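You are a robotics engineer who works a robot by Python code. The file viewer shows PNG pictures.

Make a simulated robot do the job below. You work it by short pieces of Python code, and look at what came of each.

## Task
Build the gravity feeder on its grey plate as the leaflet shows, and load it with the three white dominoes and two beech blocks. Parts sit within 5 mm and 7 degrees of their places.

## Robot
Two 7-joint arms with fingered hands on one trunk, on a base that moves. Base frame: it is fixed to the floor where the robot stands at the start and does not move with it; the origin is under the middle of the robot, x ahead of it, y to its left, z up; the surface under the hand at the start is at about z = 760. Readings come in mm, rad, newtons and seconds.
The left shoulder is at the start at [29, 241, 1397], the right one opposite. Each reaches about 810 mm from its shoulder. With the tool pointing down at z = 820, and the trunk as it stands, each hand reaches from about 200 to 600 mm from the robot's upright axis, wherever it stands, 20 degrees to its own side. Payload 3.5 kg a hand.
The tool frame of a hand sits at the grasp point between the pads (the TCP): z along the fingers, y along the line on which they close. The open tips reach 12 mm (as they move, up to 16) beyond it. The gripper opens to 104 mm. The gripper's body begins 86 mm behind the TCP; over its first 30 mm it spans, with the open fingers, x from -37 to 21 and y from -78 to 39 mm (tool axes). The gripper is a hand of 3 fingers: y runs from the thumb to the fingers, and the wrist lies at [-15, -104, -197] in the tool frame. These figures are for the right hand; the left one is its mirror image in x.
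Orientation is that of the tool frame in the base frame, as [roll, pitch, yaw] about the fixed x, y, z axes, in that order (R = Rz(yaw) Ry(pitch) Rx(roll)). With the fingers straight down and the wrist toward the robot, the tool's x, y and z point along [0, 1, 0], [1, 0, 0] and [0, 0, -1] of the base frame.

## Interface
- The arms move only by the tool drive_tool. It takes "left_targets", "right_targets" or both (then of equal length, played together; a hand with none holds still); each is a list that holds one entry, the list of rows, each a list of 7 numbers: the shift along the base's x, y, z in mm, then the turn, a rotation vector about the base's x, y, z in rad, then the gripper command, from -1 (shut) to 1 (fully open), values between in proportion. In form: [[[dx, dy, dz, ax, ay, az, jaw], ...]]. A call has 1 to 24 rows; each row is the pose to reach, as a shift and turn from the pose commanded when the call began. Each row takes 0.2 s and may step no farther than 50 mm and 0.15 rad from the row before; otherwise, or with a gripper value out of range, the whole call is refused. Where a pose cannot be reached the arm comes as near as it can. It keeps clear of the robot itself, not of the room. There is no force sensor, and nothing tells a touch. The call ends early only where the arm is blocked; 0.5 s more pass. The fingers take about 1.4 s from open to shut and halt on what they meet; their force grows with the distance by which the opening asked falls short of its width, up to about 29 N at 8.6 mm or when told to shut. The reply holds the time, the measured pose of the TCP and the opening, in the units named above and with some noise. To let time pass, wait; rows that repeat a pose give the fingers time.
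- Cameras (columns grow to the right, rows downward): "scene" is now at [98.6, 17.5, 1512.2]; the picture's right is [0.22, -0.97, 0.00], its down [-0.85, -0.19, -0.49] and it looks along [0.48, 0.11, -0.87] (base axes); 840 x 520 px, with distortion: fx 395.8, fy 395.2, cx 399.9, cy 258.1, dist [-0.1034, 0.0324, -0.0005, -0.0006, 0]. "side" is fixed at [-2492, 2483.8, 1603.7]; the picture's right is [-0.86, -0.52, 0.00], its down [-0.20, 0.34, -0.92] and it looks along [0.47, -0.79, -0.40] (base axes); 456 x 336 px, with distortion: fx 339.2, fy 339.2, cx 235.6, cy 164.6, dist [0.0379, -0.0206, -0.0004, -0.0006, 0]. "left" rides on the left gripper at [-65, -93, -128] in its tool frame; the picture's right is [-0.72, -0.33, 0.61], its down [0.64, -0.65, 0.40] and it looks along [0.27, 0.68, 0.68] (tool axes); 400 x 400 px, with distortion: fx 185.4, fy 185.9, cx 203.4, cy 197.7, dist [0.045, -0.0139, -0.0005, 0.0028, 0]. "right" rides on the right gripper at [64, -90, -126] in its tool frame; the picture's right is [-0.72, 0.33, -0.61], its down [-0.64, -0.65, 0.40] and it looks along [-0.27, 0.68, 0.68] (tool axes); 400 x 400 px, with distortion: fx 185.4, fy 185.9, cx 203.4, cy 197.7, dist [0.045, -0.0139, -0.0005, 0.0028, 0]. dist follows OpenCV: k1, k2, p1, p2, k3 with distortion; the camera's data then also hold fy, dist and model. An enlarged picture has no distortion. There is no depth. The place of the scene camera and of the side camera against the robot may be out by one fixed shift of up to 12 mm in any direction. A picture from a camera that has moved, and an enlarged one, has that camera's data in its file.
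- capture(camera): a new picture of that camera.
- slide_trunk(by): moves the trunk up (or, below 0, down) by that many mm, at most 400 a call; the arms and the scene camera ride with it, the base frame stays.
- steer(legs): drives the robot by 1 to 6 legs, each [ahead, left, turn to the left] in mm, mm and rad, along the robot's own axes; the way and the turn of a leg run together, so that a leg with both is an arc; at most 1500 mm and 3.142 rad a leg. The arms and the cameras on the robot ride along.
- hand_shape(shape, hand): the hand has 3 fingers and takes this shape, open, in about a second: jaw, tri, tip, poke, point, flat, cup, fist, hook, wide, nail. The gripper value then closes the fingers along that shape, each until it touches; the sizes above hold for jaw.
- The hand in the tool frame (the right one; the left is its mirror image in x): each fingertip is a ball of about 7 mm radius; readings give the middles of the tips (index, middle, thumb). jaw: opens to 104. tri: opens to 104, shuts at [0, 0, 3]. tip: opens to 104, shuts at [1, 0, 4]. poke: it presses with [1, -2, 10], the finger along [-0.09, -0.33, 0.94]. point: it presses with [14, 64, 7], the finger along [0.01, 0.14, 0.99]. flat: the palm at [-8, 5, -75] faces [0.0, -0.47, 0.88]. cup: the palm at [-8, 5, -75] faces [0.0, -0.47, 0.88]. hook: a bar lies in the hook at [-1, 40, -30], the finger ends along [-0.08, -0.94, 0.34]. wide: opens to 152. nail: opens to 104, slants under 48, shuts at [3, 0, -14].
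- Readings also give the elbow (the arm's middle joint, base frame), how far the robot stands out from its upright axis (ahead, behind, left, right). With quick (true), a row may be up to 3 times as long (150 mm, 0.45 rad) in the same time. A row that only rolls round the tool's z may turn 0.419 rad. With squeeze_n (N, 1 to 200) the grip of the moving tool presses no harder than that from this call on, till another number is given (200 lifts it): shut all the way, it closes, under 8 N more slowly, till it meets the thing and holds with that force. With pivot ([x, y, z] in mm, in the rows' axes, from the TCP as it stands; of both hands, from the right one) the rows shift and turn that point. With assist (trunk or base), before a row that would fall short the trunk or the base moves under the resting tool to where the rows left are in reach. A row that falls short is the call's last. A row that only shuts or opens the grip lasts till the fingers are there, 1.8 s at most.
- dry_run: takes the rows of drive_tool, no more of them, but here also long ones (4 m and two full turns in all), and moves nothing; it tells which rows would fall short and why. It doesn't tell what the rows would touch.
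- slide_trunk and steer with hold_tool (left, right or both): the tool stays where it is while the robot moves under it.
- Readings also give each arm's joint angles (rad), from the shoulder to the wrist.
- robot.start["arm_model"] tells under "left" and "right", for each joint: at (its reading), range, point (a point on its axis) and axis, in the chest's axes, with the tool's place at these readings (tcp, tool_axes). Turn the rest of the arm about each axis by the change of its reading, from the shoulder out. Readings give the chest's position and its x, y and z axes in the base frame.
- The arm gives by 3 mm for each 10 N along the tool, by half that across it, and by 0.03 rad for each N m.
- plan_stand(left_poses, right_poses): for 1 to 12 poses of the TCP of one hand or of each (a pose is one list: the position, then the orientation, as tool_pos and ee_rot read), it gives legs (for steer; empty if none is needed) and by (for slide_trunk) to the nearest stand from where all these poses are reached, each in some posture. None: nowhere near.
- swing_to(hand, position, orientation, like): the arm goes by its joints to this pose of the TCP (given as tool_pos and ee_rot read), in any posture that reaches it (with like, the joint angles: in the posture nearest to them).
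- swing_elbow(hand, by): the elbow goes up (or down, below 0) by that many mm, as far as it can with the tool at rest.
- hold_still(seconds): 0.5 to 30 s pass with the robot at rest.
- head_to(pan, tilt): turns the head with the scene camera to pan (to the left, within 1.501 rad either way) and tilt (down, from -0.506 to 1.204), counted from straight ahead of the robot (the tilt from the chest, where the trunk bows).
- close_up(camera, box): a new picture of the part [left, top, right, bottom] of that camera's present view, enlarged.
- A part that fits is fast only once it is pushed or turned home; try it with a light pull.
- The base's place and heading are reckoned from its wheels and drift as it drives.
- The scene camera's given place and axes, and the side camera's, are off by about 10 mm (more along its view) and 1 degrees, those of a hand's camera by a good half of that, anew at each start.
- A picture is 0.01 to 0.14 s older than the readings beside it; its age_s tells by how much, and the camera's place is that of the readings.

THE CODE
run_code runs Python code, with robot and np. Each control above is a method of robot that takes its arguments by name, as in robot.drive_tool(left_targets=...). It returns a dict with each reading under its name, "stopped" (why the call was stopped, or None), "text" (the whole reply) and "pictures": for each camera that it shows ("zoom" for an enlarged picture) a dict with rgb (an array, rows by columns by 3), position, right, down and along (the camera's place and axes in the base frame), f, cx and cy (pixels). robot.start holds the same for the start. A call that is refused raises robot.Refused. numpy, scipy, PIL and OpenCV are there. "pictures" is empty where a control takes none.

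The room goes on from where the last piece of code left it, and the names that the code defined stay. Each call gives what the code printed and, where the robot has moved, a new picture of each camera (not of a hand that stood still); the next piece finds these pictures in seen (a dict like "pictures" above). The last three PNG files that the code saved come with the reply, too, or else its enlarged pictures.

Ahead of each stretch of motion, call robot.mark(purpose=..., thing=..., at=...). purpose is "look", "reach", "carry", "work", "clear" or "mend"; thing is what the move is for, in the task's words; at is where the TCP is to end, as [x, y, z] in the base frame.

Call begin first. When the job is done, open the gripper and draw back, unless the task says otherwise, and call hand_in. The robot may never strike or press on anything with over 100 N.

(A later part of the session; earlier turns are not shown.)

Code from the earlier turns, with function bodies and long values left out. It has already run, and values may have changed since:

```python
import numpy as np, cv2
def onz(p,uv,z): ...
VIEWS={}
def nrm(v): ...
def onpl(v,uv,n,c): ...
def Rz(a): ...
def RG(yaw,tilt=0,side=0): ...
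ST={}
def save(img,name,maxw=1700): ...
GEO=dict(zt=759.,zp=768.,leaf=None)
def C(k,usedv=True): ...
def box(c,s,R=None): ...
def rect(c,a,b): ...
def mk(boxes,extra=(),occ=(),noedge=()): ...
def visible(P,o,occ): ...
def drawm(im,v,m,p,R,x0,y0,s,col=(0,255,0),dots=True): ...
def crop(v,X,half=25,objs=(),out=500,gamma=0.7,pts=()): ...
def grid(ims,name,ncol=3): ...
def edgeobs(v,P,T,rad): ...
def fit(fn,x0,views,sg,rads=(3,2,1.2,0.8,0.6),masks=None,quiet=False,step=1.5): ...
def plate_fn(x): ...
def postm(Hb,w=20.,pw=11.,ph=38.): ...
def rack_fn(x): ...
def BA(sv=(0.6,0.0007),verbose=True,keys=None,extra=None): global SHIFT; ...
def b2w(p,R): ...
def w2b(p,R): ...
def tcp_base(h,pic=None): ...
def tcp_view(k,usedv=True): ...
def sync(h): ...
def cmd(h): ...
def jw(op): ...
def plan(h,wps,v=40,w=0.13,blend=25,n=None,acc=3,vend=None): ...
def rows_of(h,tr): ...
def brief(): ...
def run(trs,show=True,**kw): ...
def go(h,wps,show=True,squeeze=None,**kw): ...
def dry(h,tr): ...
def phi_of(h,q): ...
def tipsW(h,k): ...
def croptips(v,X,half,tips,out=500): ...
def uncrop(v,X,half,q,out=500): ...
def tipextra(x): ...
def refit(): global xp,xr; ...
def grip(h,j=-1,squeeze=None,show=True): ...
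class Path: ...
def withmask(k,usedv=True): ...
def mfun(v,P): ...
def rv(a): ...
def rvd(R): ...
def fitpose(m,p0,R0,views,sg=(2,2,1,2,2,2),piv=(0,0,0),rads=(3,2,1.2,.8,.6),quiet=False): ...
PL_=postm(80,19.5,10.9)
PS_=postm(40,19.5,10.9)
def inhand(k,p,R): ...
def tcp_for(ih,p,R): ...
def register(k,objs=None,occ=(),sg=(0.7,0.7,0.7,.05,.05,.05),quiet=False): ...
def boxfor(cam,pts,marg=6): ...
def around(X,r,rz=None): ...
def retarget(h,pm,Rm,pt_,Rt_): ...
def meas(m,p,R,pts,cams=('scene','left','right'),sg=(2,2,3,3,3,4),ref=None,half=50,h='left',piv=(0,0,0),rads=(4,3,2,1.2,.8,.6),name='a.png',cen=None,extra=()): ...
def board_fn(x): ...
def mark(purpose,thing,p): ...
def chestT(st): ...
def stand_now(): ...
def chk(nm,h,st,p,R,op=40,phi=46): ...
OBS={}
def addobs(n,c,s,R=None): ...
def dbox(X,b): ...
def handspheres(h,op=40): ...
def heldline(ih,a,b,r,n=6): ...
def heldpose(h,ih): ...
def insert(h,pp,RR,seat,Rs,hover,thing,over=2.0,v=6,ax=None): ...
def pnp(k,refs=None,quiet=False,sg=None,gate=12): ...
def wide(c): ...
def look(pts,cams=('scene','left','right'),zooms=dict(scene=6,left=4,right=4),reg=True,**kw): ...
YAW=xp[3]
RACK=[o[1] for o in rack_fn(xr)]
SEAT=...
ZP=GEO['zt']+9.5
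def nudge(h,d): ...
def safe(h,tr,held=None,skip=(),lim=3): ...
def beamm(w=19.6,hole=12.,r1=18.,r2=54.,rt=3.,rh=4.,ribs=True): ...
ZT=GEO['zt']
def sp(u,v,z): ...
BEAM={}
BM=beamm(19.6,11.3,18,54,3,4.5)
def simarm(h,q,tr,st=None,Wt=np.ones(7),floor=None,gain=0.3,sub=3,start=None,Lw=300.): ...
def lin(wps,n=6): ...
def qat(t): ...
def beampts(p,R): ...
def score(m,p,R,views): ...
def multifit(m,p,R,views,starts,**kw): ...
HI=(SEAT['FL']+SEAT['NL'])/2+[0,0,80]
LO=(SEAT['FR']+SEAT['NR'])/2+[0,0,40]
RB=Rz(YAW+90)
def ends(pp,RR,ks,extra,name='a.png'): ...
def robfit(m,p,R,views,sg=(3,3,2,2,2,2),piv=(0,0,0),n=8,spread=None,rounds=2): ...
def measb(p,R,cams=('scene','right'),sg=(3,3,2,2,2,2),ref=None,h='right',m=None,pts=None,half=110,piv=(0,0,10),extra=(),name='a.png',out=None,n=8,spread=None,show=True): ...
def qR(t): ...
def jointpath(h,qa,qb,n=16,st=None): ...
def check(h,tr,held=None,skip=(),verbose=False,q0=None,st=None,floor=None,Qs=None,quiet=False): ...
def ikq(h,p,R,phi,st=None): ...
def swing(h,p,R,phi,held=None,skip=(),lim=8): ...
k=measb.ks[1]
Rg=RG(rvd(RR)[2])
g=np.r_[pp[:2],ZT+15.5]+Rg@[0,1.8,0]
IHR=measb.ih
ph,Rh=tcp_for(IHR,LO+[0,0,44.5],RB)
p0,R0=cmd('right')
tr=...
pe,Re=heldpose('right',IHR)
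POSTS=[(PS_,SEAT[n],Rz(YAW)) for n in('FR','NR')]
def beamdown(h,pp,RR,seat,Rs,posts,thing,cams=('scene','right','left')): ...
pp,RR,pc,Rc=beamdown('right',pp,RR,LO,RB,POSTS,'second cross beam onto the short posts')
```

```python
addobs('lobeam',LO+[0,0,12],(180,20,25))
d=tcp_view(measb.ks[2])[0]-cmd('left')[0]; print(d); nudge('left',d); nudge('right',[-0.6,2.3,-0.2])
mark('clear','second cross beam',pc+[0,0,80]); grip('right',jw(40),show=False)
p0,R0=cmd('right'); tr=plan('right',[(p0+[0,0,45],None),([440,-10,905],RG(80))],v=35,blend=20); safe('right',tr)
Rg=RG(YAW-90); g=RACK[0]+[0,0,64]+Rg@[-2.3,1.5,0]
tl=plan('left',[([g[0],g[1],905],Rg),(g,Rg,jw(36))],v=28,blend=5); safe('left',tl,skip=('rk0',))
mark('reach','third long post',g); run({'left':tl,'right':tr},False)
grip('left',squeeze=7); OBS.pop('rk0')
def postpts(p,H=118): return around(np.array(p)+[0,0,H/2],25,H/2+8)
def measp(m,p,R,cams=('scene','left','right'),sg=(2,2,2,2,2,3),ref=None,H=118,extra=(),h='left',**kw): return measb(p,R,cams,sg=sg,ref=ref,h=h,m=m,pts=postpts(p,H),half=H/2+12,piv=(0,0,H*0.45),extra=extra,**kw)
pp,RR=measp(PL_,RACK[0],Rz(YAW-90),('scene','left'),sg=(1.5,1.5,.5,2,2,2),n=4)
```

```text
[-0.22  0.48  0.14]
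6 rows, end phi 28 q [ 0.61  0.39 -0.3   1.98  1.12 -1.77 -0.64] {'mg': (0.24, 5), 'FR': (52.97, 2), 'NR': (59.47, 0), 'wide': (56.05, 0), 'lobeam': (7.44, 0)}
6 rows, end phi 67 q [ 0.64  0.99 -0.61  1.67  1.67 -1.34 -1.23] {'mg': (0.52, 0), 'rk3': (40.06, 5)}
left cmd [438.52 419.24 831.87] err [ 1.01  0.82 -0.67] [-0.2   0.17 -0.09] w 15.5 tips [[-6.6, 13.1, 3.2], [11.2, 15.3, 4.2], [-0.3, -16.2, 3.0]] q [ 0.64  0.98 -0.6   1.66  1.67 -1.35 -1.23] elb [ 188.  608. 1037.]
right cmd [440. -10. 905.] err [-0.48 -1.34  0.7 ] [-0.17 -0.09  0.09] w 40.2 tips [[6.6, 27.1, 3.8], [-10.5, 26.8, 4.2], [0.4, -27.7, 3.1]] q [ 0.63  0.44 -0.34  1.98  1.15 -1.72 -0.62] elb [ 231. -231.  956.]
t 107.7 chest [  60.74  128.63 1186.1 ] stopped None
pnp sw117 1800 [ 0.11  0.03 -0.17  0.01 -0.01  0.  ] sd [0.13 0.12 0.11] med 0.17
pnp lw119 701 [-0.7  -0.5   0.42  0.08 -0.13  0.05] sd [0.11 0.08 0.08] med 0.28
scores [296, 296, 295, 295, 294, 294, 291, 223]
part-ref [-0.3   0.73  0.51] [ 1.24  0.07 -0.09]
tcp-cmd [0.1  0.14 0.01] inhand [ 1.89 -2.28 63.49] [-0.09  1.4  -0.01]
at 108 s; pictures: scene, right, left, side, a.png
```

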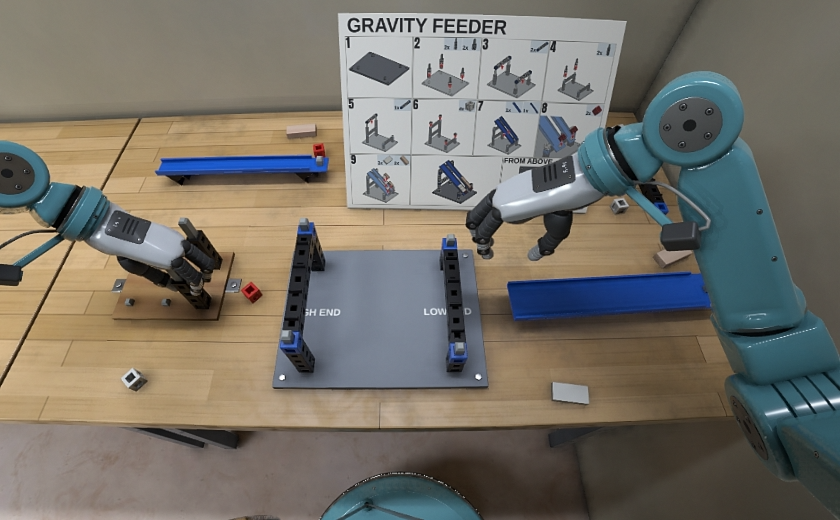

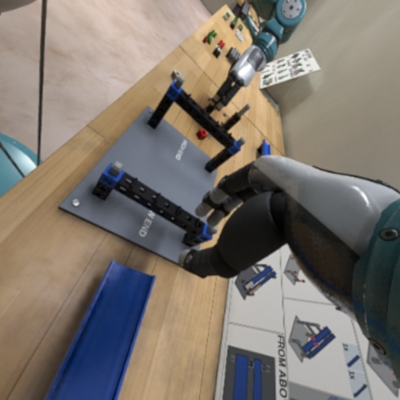

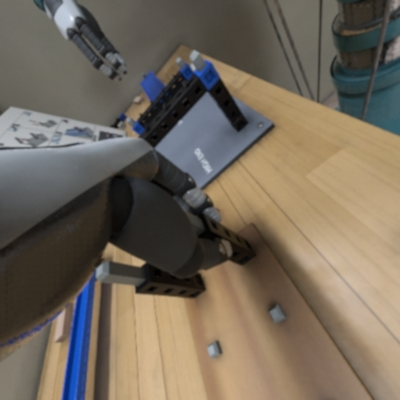

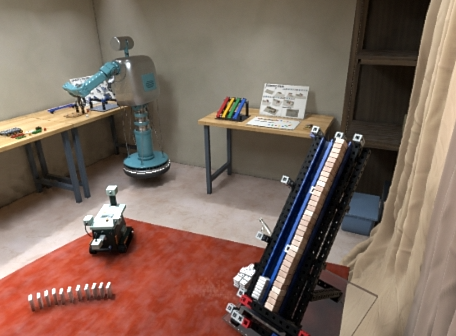

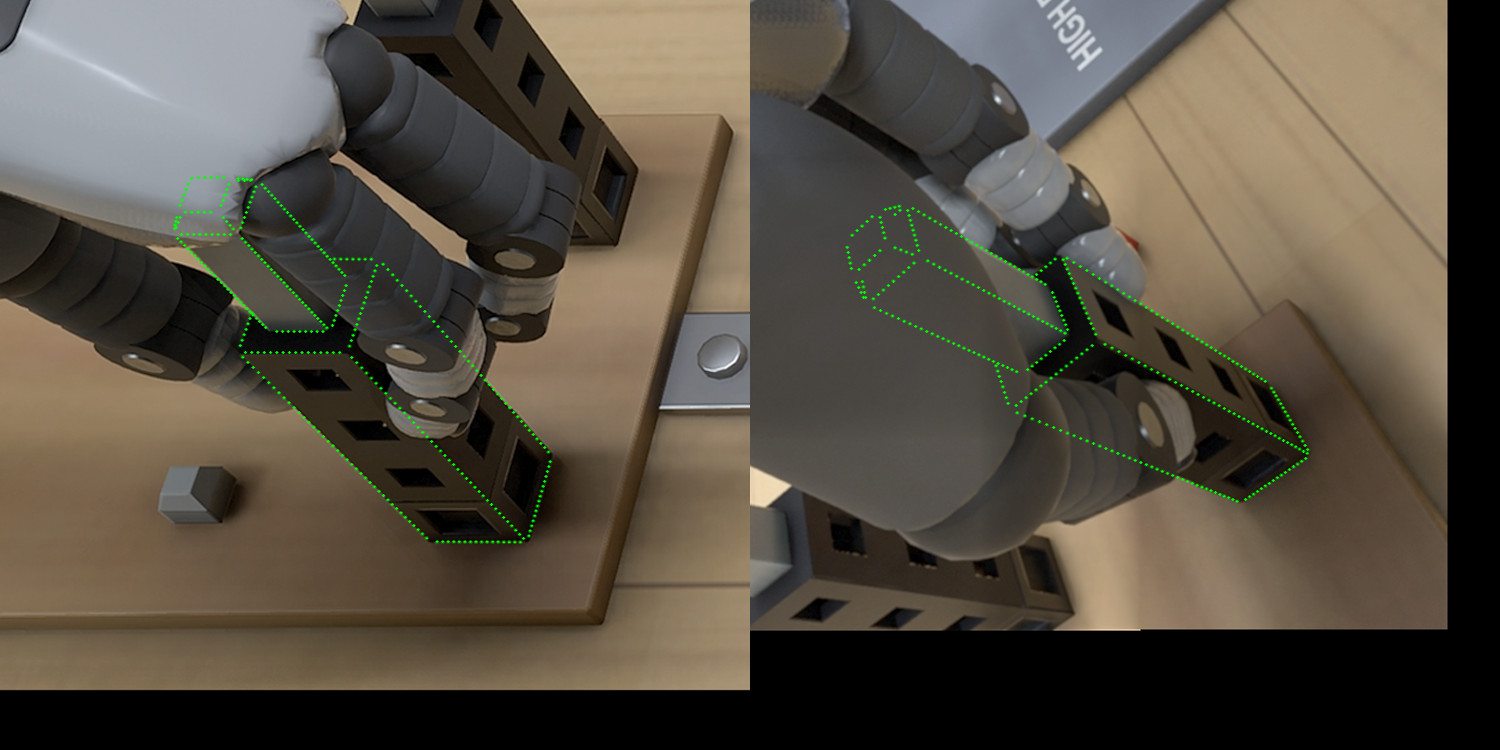

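```python
IH=measb.ih
def withocc(m,p,R,others):
    occ=list(m['occ'])
    for mo,po,Ro in others: occ+=[dict(c=R.T@(Ro@b['c']+po-p),h=b['h'],R=R.T@Ro@b['R']) for b in mo['occ']]
    return dict(seg=m['seg'],occ=occ)
TOPSEAT={}
for n in('NL','FL'):
    a,b=measp(withocc(PL_,SEAT[n],Rz(YAW),[(BM,HI,RB)]),SEAT[n],Rz(YAW),('scene','right','left'),sg=(.7,.7,.3,1,1,2),n=2,show=False,h='x')
    TOPSEAT[n]=(np.r_[(a+b@[0,0,108])[:2],ZP+100],rvd(b)[2]); print(n,TOPSEAT[n])
seat=TOPSEAT['NL'][0]; Rs=Rz(YAW-90)
ph,Rh=tcp_for(IH,seat+[0,0,24],Rs); p0,R0=cmd('left')
tr=plan('left',[(p0+[0,0,20],R0),([425,405,930],None),([365,300,978],Rh),(ph+[0,0,16],Rh),(ph,Rh)],v=[14,40,45,35,14],blend=[8,40,25,8])
safe('left',tr,heldline(IH,(0,0,10),(0,0,108),12),lim=2)
mark('carry','third long post',ph-[0,0,24]); run({'left':tr})
pe,Re=heldpose('left',IH)
pp,RR=measp(PL_,pe,Re,sg=(3,3,2,3,3,5),ref=(seat,Rs),extra=[(PL_,SEAT['NL'],Rz(YAW))])
```

```text
pnp rw122 1392 [ 0.18  0.23 -0.03  0.01  0.03 -0.01] sd [0.13 0.09 0.11] med 0.18
scores [528, 528, 527, 527]
part-ref [ 0.27 -0.22 -0.05] [-0.08 -0.02 -0.11]
NL (array([345.11, 251.23, 869.28]), np.float64(-0.4461611364473843))
scores [316, 316, 315, 315]
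part-ref [-0.27 -0.26  0.02] [-0.1   0.05  0.3 ]
FL (array([504.7 , 250.3 , 869.28]), np.float64(-0.030560295102528313))
12 rows, end phi 60 q [ 0.85  0.86 -0.7   2.34  1.51 -1.4  -0.36] {'mg': (0.17, 11), 'table': (10.81, 0), 'rk3': (42.39, 0), 'NL': (3.63, 11), 'hibeam': (17.5, 11)}
left cmd [343.12 250.52 956.8 ] err [ 0.04 -0.39 -0.7 ] [0.11 0.15 0.13] w 14.4 tips [[-6.6, 13.1, 3.2], [11.2, 15.3, 4.2], [-0.3, -16.2, 3.0]] q [ 0.84  0.84 -0.69  2.34  1.5  -1.41 -0.36] elb [ 237.  583. 1036.]
right cmd [440. -10. 905.] err [-0.38 -1.35  0.7 ] [-0.17 -0.09  0.09] w 40.2 tips [[6.6, 27.1, 3.8], [-10.5, 26.8, 4.2], [0.4, -27.7, 3.1]] q [ 0.63  0.44 -0.34  1.98  1.15 -1.72 -0.62] elb [ 231. -231.  956.]
t 110.4 chest [  60.74  128.63 1186.1 ] stopped None
pnp sw128 1800 [ 0.05  0.1  -0.22  0.   -0.01  0.  ] sd [0.12 0.12 0.1 ] med 0.17
pnp lw130 1489 [-1.21 -1.74 -0.17 -0.01 -0.02  0.07] sd [0.16 0.17 0.18] med 0.18
pnp rw132 1373 [ 0.18  0.29  0.04  0.    0.03 -0.01] sd [0.12 0.1  0.11] med 0.17
scores [369, 369, 369, 369, 368, 367, 367, 367, 367, 367]
part-ref [ 0.03 -1.28 24.01] [-0.76  0.06  1.81]
tcp-cmd [-0.02 -0.28  0.08] inhand [ 2.02 -1.19 63.58] [-0.06  0.56  1.71]
at 110 s; pictures: scene, left, side, a.png
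```

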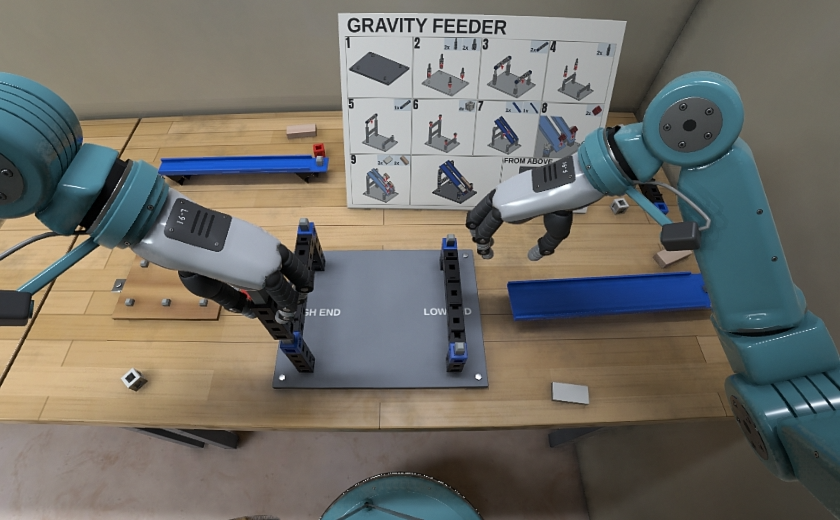

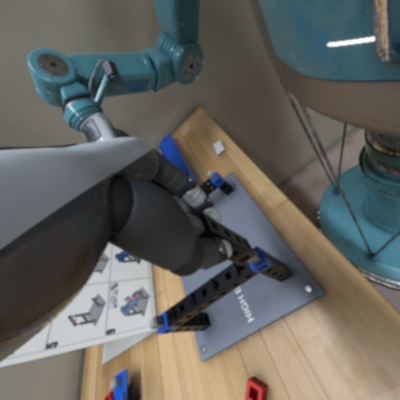

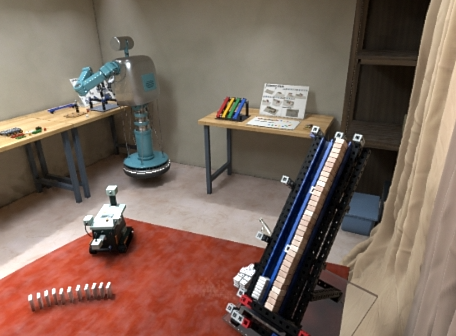

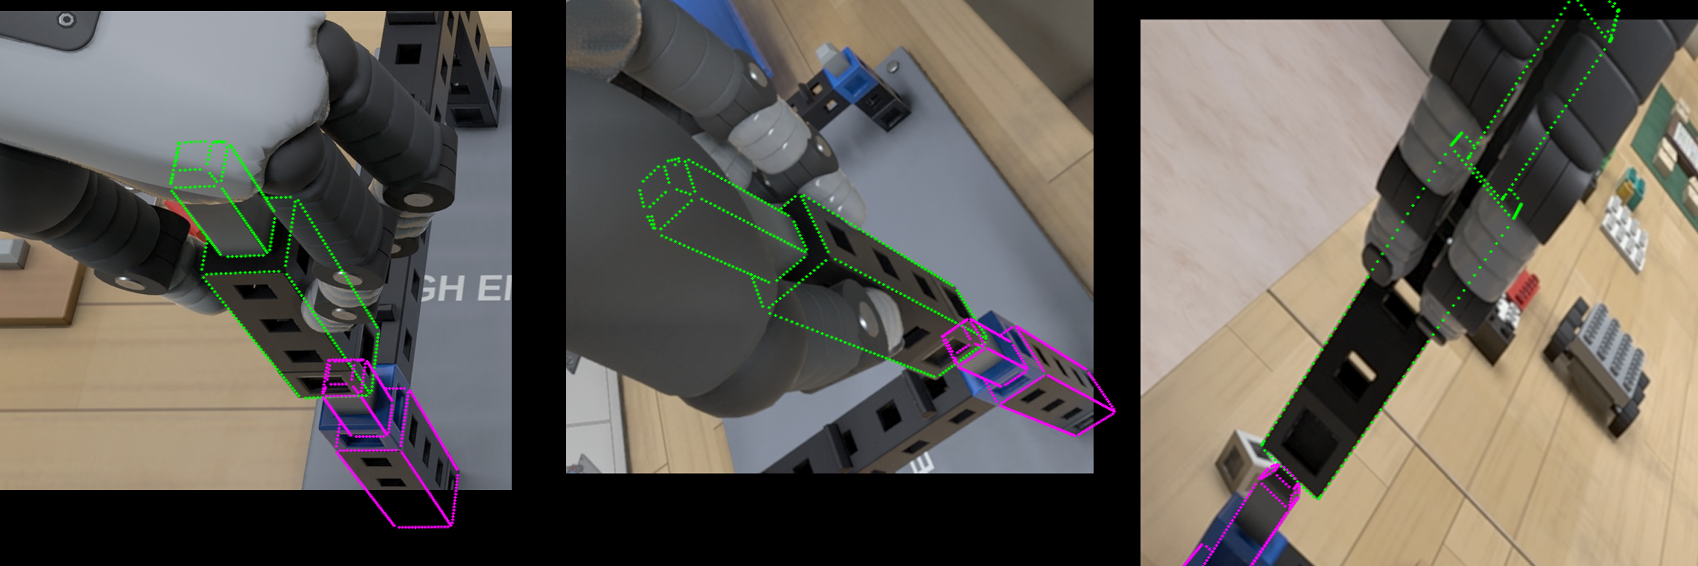

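```python
pc,Rc=insert('left',pp,RR,seat,Rs,21,'third long post onto the near high-end peg',over=1.2)
pp,RR=measp(PL_,seat,Rs,sg=(2,2,2,2,2,3),n=4)
```

```text
left cmd [343.02 251.02 931.59] err [0.16 0.01 1.91] [-0.13  0.2   0.11] w 14.5 tips [[-6.6, 13.1, 3.2], [11.2, 15.3, 4.2], [-0.3, -16.2, 3.0]] q [ 0.79  0.84 -0.73  2.31  1.46 -1.38 -0.43] elb [ 226.  582. 1025.]
right cmd [440. -10. 905.] err [-0.49 -1.44  0.7 ] [-0.17 -0.09  0.09] w 40.2 tips [[6.6, 27.1, 3.8], [-10.5, 26.8, 4.2], [0.4, -27.7, 3.1]] q [ 0.63  0.44 -0.34  1.98  1.15 -1.72 -0.62] elb [ 231. -231.  956.]
t 112.0 chest [  60.54  128.65 1186.2 ] stopped None
pnp sw134 1800 [ 0.05  0.03 -0.17  0.   -0.01  0.  ] sd [0.13 0.12 0.1 ] med 0.17
pnp lw136 1431 [-1.05 -1.41  0.8  -0.03 -0.18  0.1 ] sd [0.14 0.16 0.17] med 0.17
pnp rw138 1374 [ 0.17  0.24 -0.02 -0.    0.02 -0.01] sd [0.13 0.11 0.11] med 0.18
scores [384, 384, 384, 384, 384, 382, 280, 277]
part-ref [ 0.09 -0.43 -0.19] [-0.07 -0.07 -0.02]
tcp-cmd [ 0.01 -0.68  0.79] inhand [ 2.12 -1.49 63.28] [0.06 0.8  1.68]
at 112 s; pictures: scene, left, side, a.png
```

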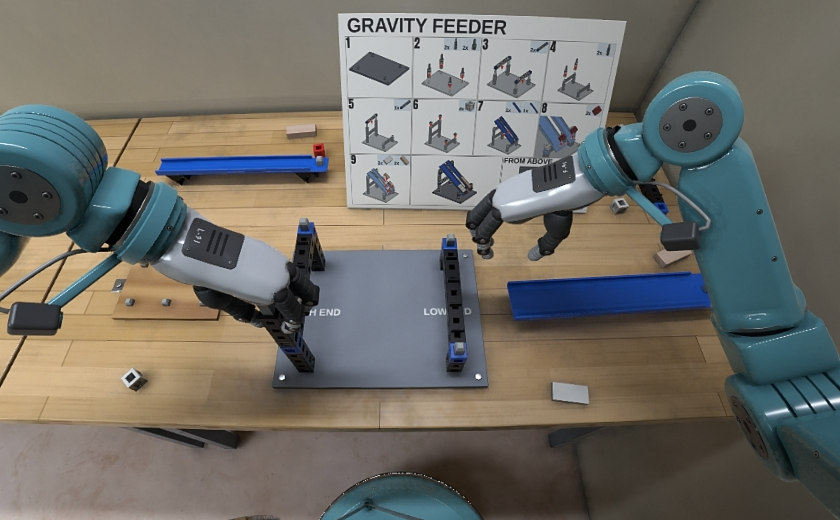

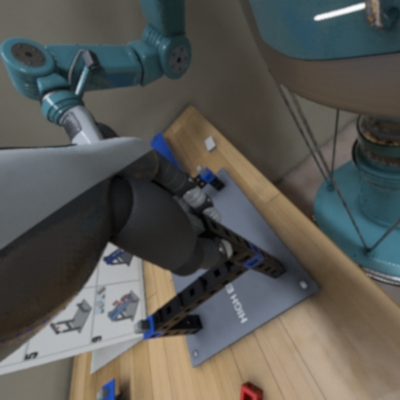

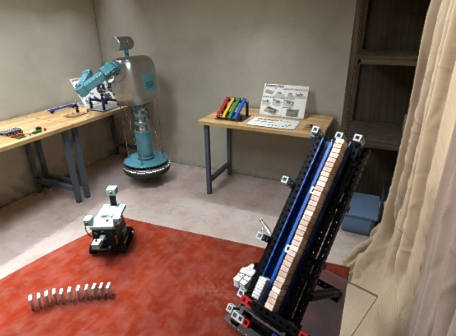

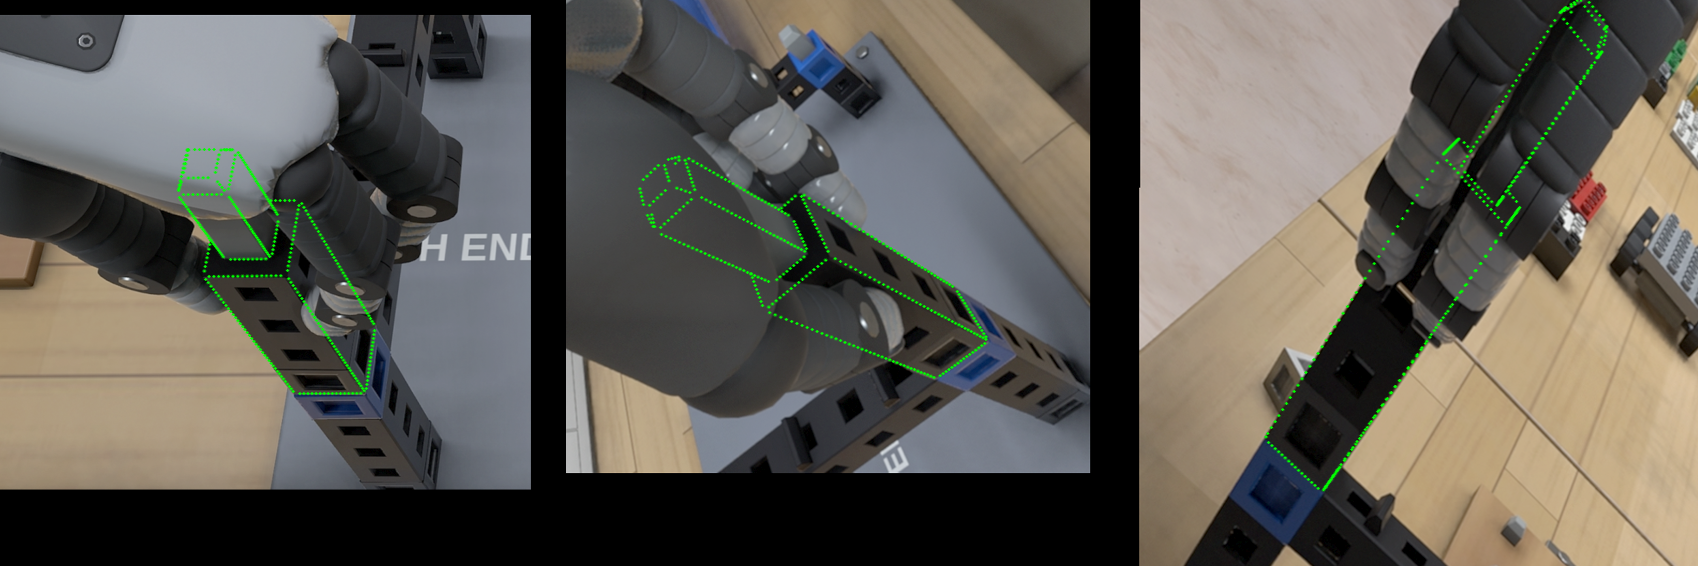

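```python
addobs('NL',SEAT['NL']+[0,0,109],(20,20,218)); OBS['NLp']=box(SEAT['NL']+[0,0,199],(11,11,38)); addobs('NL',SEAT['NL']+[0,0,90],(20,20,180))
mark('clear','long post',pc+[60,0,25]); grip('left',jw(42),show=False)
Rg=RG(YAW-90); g=RACK[3]+[0,0,64]+Rg@[-2.1,1.5,0]
tl=plan('left',[(pc+[8,0,22],Rg),(pc+[65,5,26],Rg),([g[0],g[1],925],Rg),(g,Rg,jw(36))],v=[25,40,48,28],blend=[8,20,20]); safe('left',tl,skip=('rk3',))
mark('reach','fourth long post',g); run({'left':tl},False)
grip('left',squeeze=7,show=False); OBS.pop('rk3')
pp,RR=measp(PL_,RACK[3],Rz(YAW-90),('scene','left'),sg=(1.5,1.5,.5,2,2,2),n=4,name='b.png'); IH=measb.ih
assert 12<ST['left_gripper_width']<20
seat=TOPSEAT['FL'][0]
ph,Rh=tcp_for(IH,seat+[0,0,24],Rs); p0,R0=cmd('left')
tr=plan('left',[(p0+[0,0,20],R0),([506,400,930],None),([503,300,978],Rh),(ph+[0,0,16],Rh),(ph,Rh)],v=[14,40,45,35,14],blend=[8,40,25,8])
safe('left',tr,heldline(IH,(0,0,10),(0,0,108),12),lim=2)
mark('carry','fourth long post',ph-[0,0,24]); run({'left':tr})
pe,Re=heldpose('left',IH)
pp,RR=measp(PL_,pe,Re,sg=(3,3,2,3,3,5),ref=(seat,Rs),extra=[(PL_,SEAT['FL'],Rz(YAW))])
```

```text
12 rows, end phi 58 q [ 0.87  0.79 -0.68  1.32  1.61 -1.46 -1.34] {'mg': (0.2, 0), 'NL': (10.57, 1), 'hibeam': (56.85, 0), 'NLp': (15.08, 1)}
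pnp sw140 1800 [ 0.02  0.05 -0.22  0.   -0.01  0.01] sd [0.13 0.12 0.1 ] med 0.17
pnp lw142 782 [ 0.01 -1.29 -0.39  0.06 -0.12  0.01] sd [0.09 0.06 0.05] med 0.28
scores [343, 343, 343, 342, 339, 336, 335, 334]
part-ref [-0.21  0.45 -0.05] [-0.15 -0.1   3.92]
tcp-cmd [0.2  0.62 0.27] inhand [ 1.63 -1.38 64.32] [ 0.04 -0.09  3.81]
11 rows, end phi 52 q [ 1.13  0.55 -0.76  1.6   1.53 -1.57 -0.8 ] {'mg': (0.38, 6), 'table': (10.19, 0), 'FL': (3.63, 10), 'hibeam': (17.5, 10)}
left cmd [503.02 248.93 957.6 ] err [ 1.72  0.16 -0.7 ] [0.07 0.23 0.28] w 14.5 tips [[-6.3, 14.1, 4.0], [10.7, 12.8, 4.7], [0.9, -17.1, 3.2]] q [ 1.13  0.54 -0.77  1.59  1.53 -1.56 -0.8 ] elb [ 318.  504. 1056.]
right cmd [440. -10. 905.] err [-0.38 -1.35  0.7 ] [-0.17 -0.09  0.09] w 40.2 tips [[6.6, 27.1, 3.8], [-10.5, 26.8, 4.2], [0.4, -27.7, 3.1]] q [ 0.63  0.44 -0.34  1.98  1.15 -1.72 -0.62] elb [ 231. -231.  956.]
t 120.2 chest [  60.62  128.54 1186.6 ] stopped None
pnp sw144 1800 [ 0.11  0.07 -0.21  0.   -0.    0.01] sd [0.14 0.12 0.11] med 0.18
pnp lw146 1160 [ 0.22 -0.88 -0.36 -0.06 -0.08 -0.  ] sd [0.15 0.18 0.14] med 0.21
pnp rw148 1387 [ 0.25  0.21 -0.01  0.    0.02 -0.01] sd [0.12 0.1  0.11] med 0.18
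scores [516, 515, 515, 515, 515, 515, 515, 515, 514, 513]
part-ref [ 2.22 -1.36 23.46] [-0.5  -0.81 -0.13]
tcp-cmd [ 1.07 -0.59 -0.71] inhand [ 2.98 -0.7  64.15] [ 1.01 -0.56  3.41]
at 120 s; pictures: scene, left, side, b.png, a.png
```

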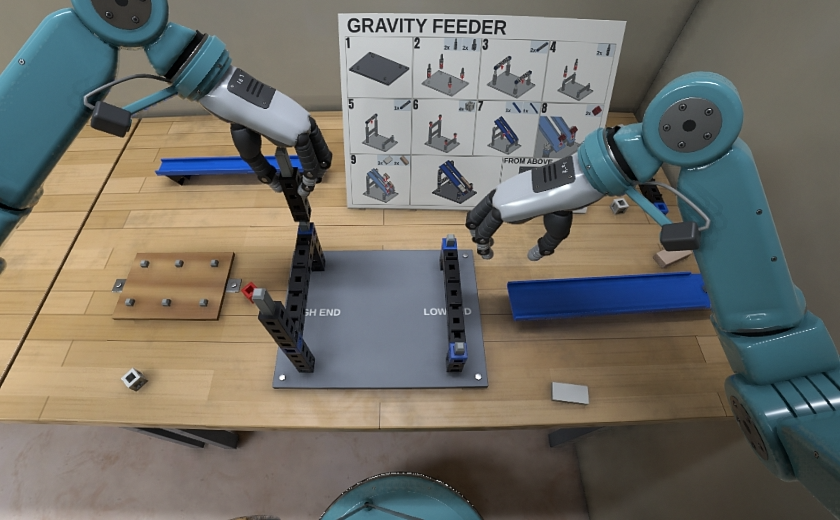

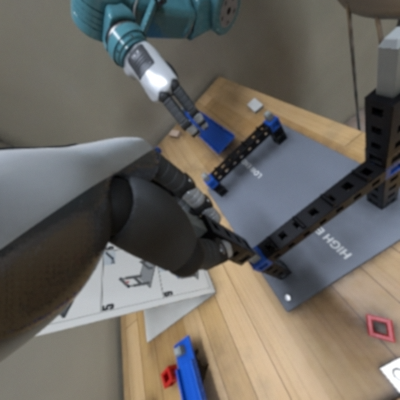

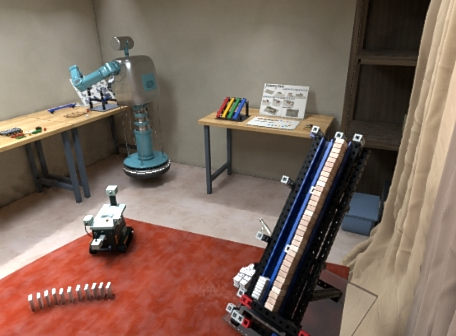

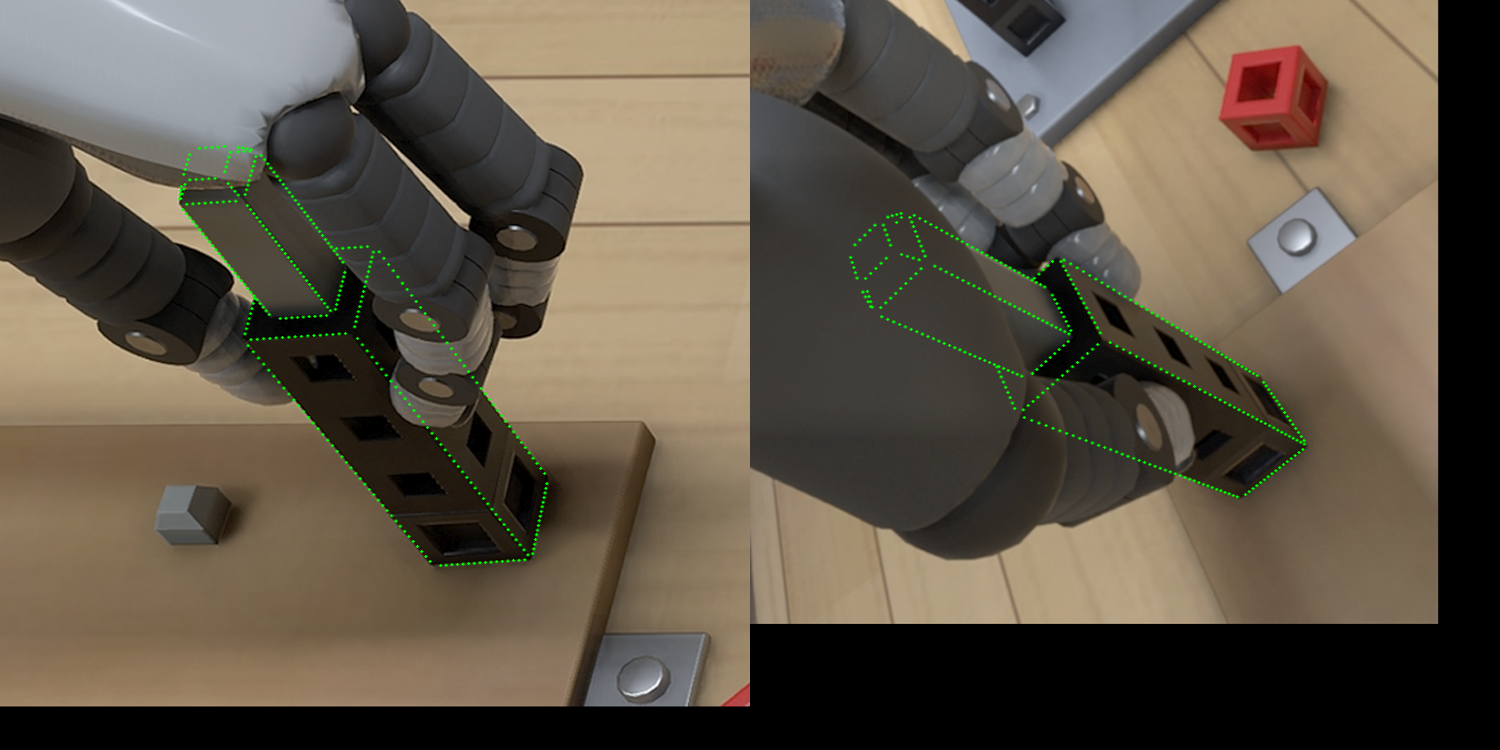

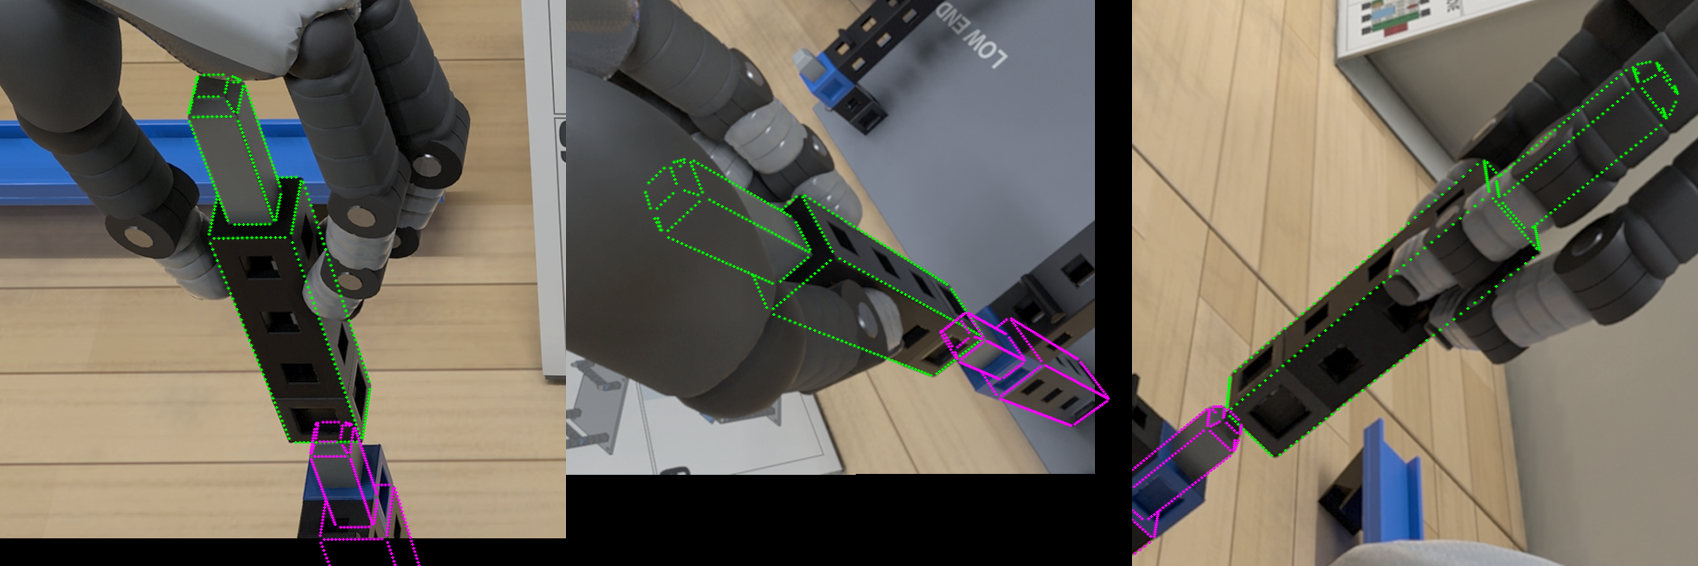

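```python
pc,Rc=insert('left',pp,RR,seat,Rs,20.5,'fourth long post onto the far high-end peg',over=1.2)
pp,RR=measp(PL_,seat,Rs,sg=(2,2,2,2,2,3),n=4)
```

```text
left cmd [501.72 249.71 932.99] err [ 1.11 -1.39 -0.59] [ 0.06 -0.15  0.09] w 16.0 tips [[-6.3, 14.1, 4.0], [11.3, 13.8, 3.2], [-0.4, -16.4, 2.5]] q [ 1.09  0.54 -0.79  1.58  1.5  -1.54 -0.83] elb [ 310.  507. 1042.]
right cmd [440. -10. 905.] err [-0.48 -1.34  0.7 ] [-0.17 -0.09  0.09] w 40.2 tips [[6.6, 27.1, 3.8], [-10.5, 26.8, 4.2], [0.4, -27.7, 3.1]] q [ 0.63  0.44 -0.34  1.98  1.15 -1.72 -0.62] elb [ 231. -231.  956.]
t 121.8 chest [  60.44  128.66 1186.6 ] stopped None
pnp sw150 1800 [ 0.03 -0.03 -0.21  0.01 -0.01  0.01] sd [0.13 0.12 0.11] med 0.17
pnp lw152 1122 [-1.25 -0.25 -1.25 -0.05 -0.01  0.04] sd [0.14 0.18 0.14] med 0.22
pnp rw154 1369 [ 0.24  0.19 -0.03  0.01  0.03 -0.01] sd [0.13 0.11 0.11] med 0.17
scores [491, 491, 491, 490, 490, 487, 291, 258]
part-ref [-0.29  0.01  0.05] [ 0.6  -0.17  0.34]
tcp-cmd [ 0.66 -0.81  0.05] inhand [ 2.59 -0.96 63.7 ] [0.73 0.07 3.89]
at 122 s; pictures: scene, left, side, a.png
```

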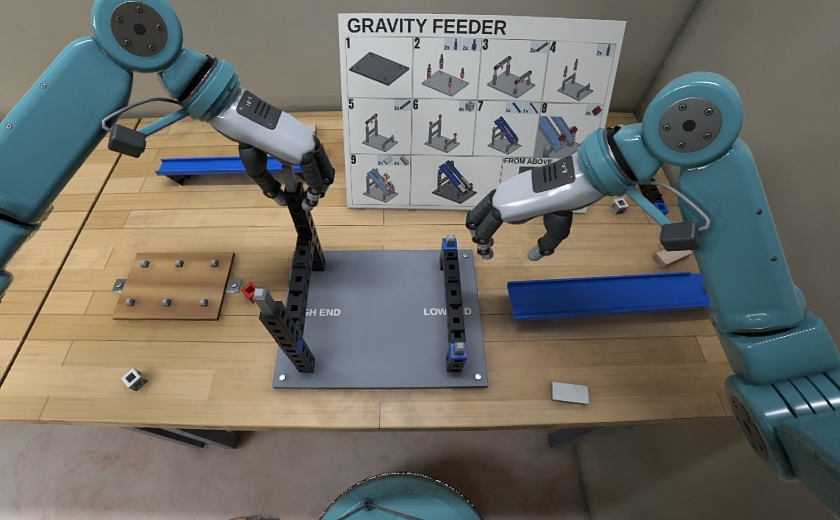

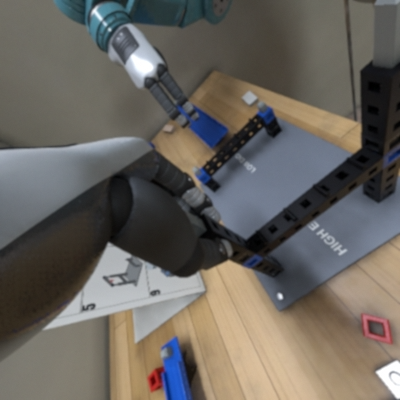

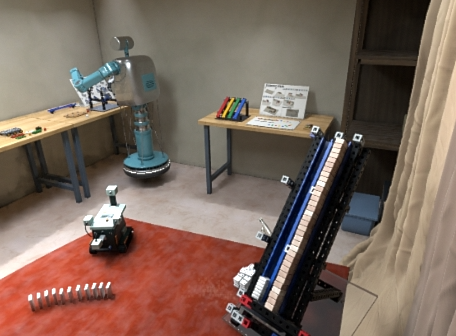

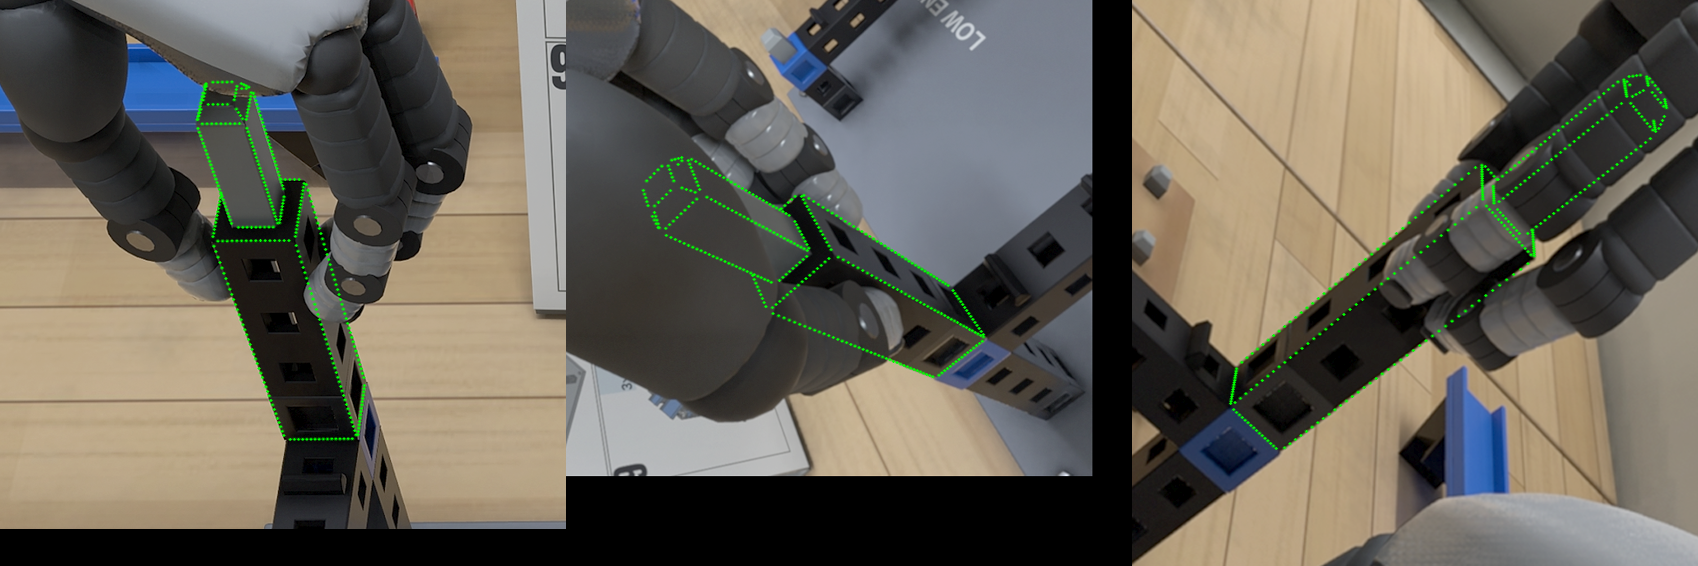

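```python
def cubem(hole=11.3):
    ex=rect((0,0,20),(hole/2,0,0),(0,hole/2,0))
    for s in(-1,1): ex+=rect((s*10,0,10),(0,5.8,0),(0,0,5.8))+rect((0,s*10,10),(5.8,0,0),(0,0,5.8))
    return mk([box((0,0,10),(20,20,20))],ex)
CM=cubem()
def blockm(L,W,H): return mk([box((0,0,H/2),(W,L,H))])
def fitflat(m,p,views,yaws,sp=3):
    best=None
    for y in yaws:
      for d in ((0,0),(sp,0),(-sp,0),(0,sp),(0,-sp)):
        x=fit(lambda x:(m,np.array([x[0],x[1],ZT]),Rz(x[2])),[p[0]+d[0],p[1]+d[1],y],views,[4,4,10],rads=(3,2,1.2,.8,.6),masks=mfun,quiet=True)
        s=score(m,np.array([x[0],x[1],ZT]),Rz(x[2]),views)
        if best is None or s>best[0]: best=(s,x)
    return np.array([*best[1][:2],ZT]),best[1][2]
PART={}; ims=[]
for n,u,ks in [('w1',(236,843),('s2','s3','l1')),('w2',(1421,420),('s0','s2','r2','r3')),('w3',(1422,474),('s0','s2','r2','r3')),('w4',(1399,538),('s0','s2','r2','r3')),('red1',(512,672),('s2','s3','l1','r3')),('red2',(704,344),('s2','s3','l3','r1'))]:
    vs=[C(k) for k in ks]; p,y=fitflat(CM,sp(*u,780),vs,(-30,0,30)); y=(y+45)%90-45; PART[n]=(p,y); print(n,p,round(y,1)); ims+=[crop(v,p+[0,0,10],25,[(CM,p,Rz(y))],270) for v in vs[1:3]]
grid(ims,'a.png',6); ims=[]
for n,p0,y0,dims,ks in [('dom1',sp(1168,963,767.5),(-5,),(48,24,7.5),('s0','s2','s3','r2','r3')),('dom2',onz(C('r2'),(916,1303),767.5),(15,30),(48,24,7.5),('s3','r2','r3','r0')),('dom3',onz(C('r2'),(914,1157),767.5),(-10,5,20),(48,24,7.5),('r2','r3')),('be1',sp(1502,670,775),(10,22),(54,20,15),('s0','s2','r0','r1')),('be2',sp(669,286,775),(-5,5),(54,20,15),('s0','s2','s3','l1','r1','l3'))]:
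    vs=[C(k) for k in ks]; p,y=fitflat(blockm(*dims),p0,vs,y0)
    x=fit(lambda x:(blockm(*x[3:]),np.array([x[0],x[1],ZT]),Rz(x[2])),[p[0],p[1],y,*dims],vs,[2,2,3,3,2,1.5],rads=(3,2,1.2,.8,.6),quiet=True); p=np.array([x[0],x[1],ZT]); PART[n]=(p,x[2]); print(n,x)
    ims+=[crop(v,p+[0,0,5],45,[(blockm(*x[3:]),p,Rz(x[2]))],320) for v in vs[:2]]
grid(ims,'b.png',5)
```

```text
w1 [322.51 493.07 759.78] -39.4
w2 [ 732.21 -296.11  759.78] 33.7
w3 [ 681.57 -291.4   759.78] -0.3
w4 [ 620.45 -269.16  759.78] 10.8
red1 [458.2  348.99 759.78] -42.1
red2 [765.41 276.35 759.78] 10.1
dom1 [ 301.68 -103.16   -9.01   48.4    23.87    7.75]
dom2 [ 829.81 -336.53   23.58   48.75   24.2     7.65]
dom3 [ 834.18 -257.82   24.58   48.25   23.62    6.73]
be1 [ 514.28 -328.55   21.62   51.74   19.71   14.  ]
be2 [830.14 316.88   5.64  53.11  24.44  14.16]
at 122 s; pictures: a.png, b.png
```

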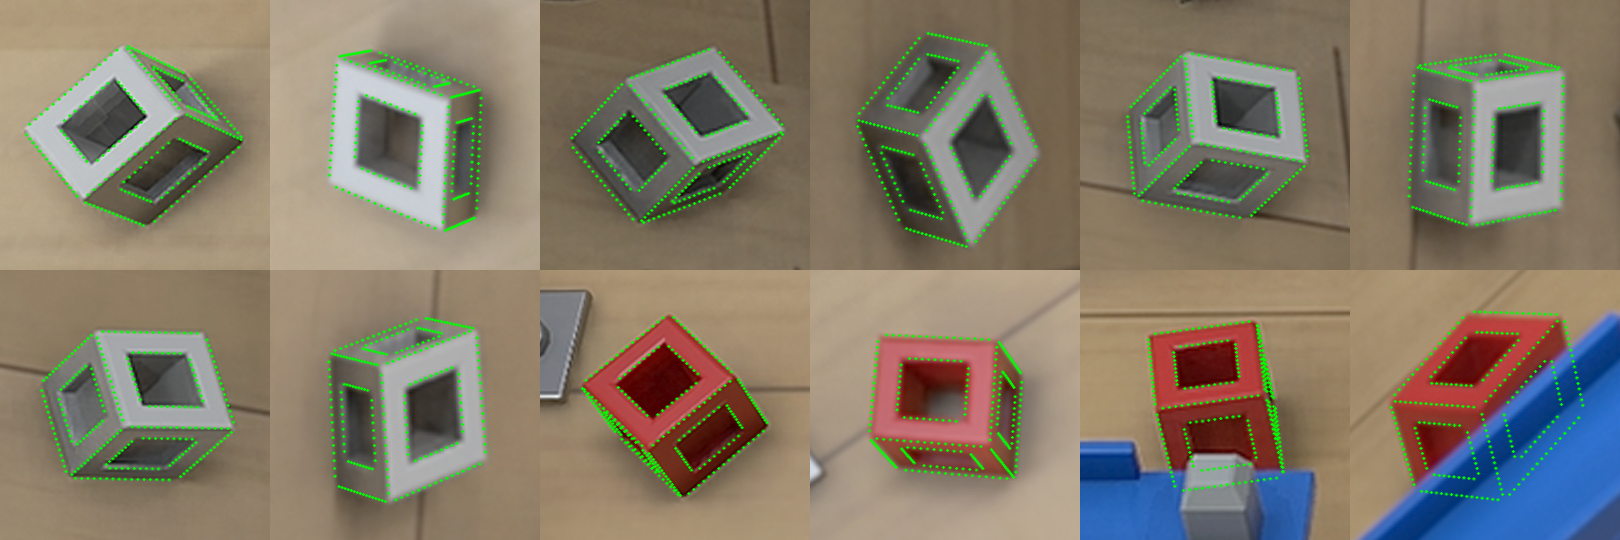

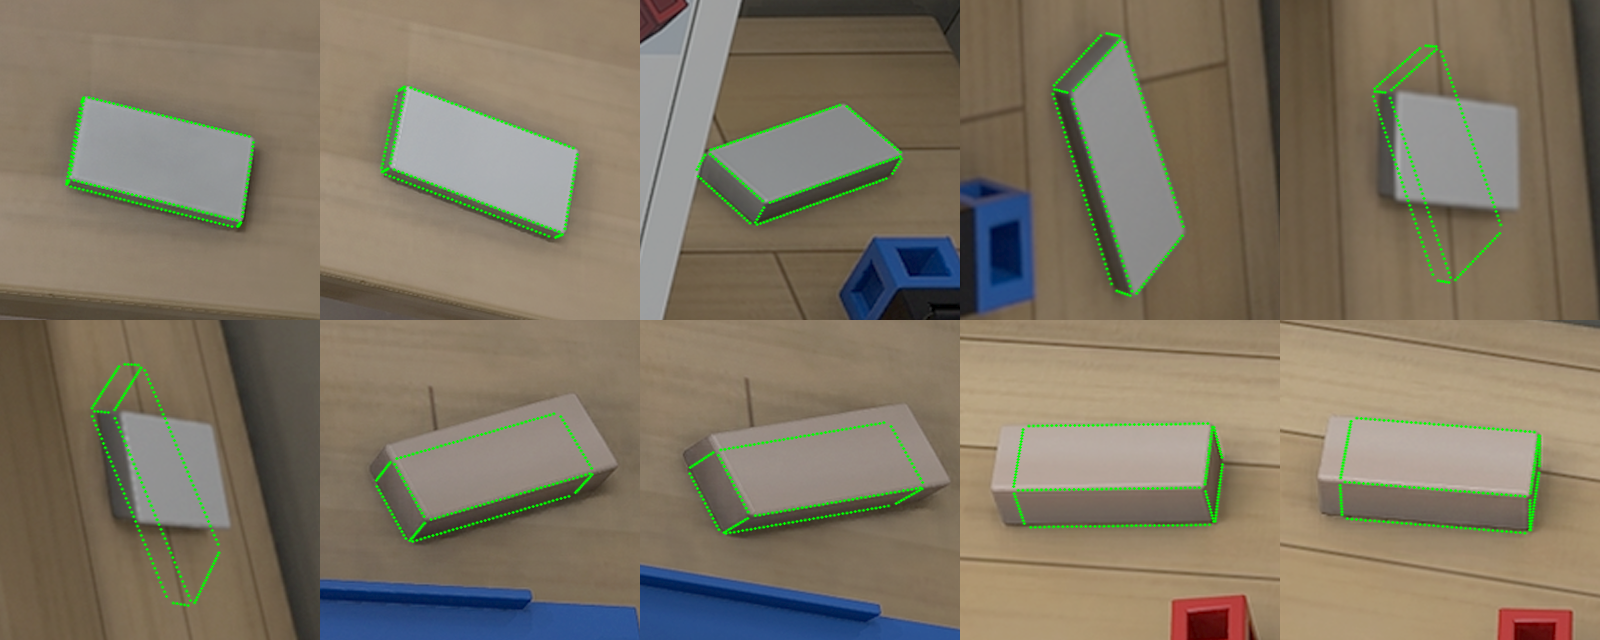

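```python
ims=[]
for n,p0,y0,dims,ks in [('dom3',onz(C('r2'),(914,1157),767.5),(75,90,105),(48,24,7.5),('r2','r3')),('be1',[517,-332],(22,),(60,24.5,14.5),('s0','s2','r0','r1')),('be2',[830,320],(5,),(60,24.5,14.5),('s0','s2','s3','l1','r1','l3'))]:
    vs=[C(k) for k in ks]; p,y=fitflat(blockm(*dims),p0,vs,y0)
    x=fit(lambda x:(blockm(*x[3:]),np.array([x[0],x[1],ZT]),Rz(x[2])),[p[0],p[1],y,*dims],vs,[2,2,3,2,2,1],rads=(3,2,1.2,.8,.6),quiet=True); p=np.array([x[0],x[1],ZT]); PART[n]=(p,x[2]); print(n,x)
    ims+=[crop(v,p+[0,0,5],45,[(blockm(*x[3:]),p,Rz(x[2]))],280) for v in vs[:2]]
grid(ims,'b.png',6)
nL=nrm([1,*GEO['leaf'][:2]])
def onleaf(k,uv): return onpl(C(k),np.array([uv],float),nL,GEO['leaf'][2])[0]
LTR=onleaf('r2',(1180,1102)); LBR=onleaf('r2',(650,1087)); LTL=onleaf('r1',(739,275)); LBL=onleaf('r1',(403,647)); print(LTR,LBR,LTL,LBL)
save(VIEWS['r3']['rgb'],'a.png'); save(VIEWS['s3']['rgb'],'c.png')
```

```text
dom3 [ 838.72 -255.7    82.91   49.01   24.16    7.6 ]
be1 [ 517.89 -331.37   21.49   59.56   24.34   13.93]
be2 [829.92 320.01   5.62  59.33  24.52  14.07]
[ 759.64 -212.06 1025.13] [ 609.89 -205.94  766.02] [ 775.99  206.73 1024.67] [626.16 212.45 765.47]
at 122 s; pictures: b.png, a.png, c.png
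```

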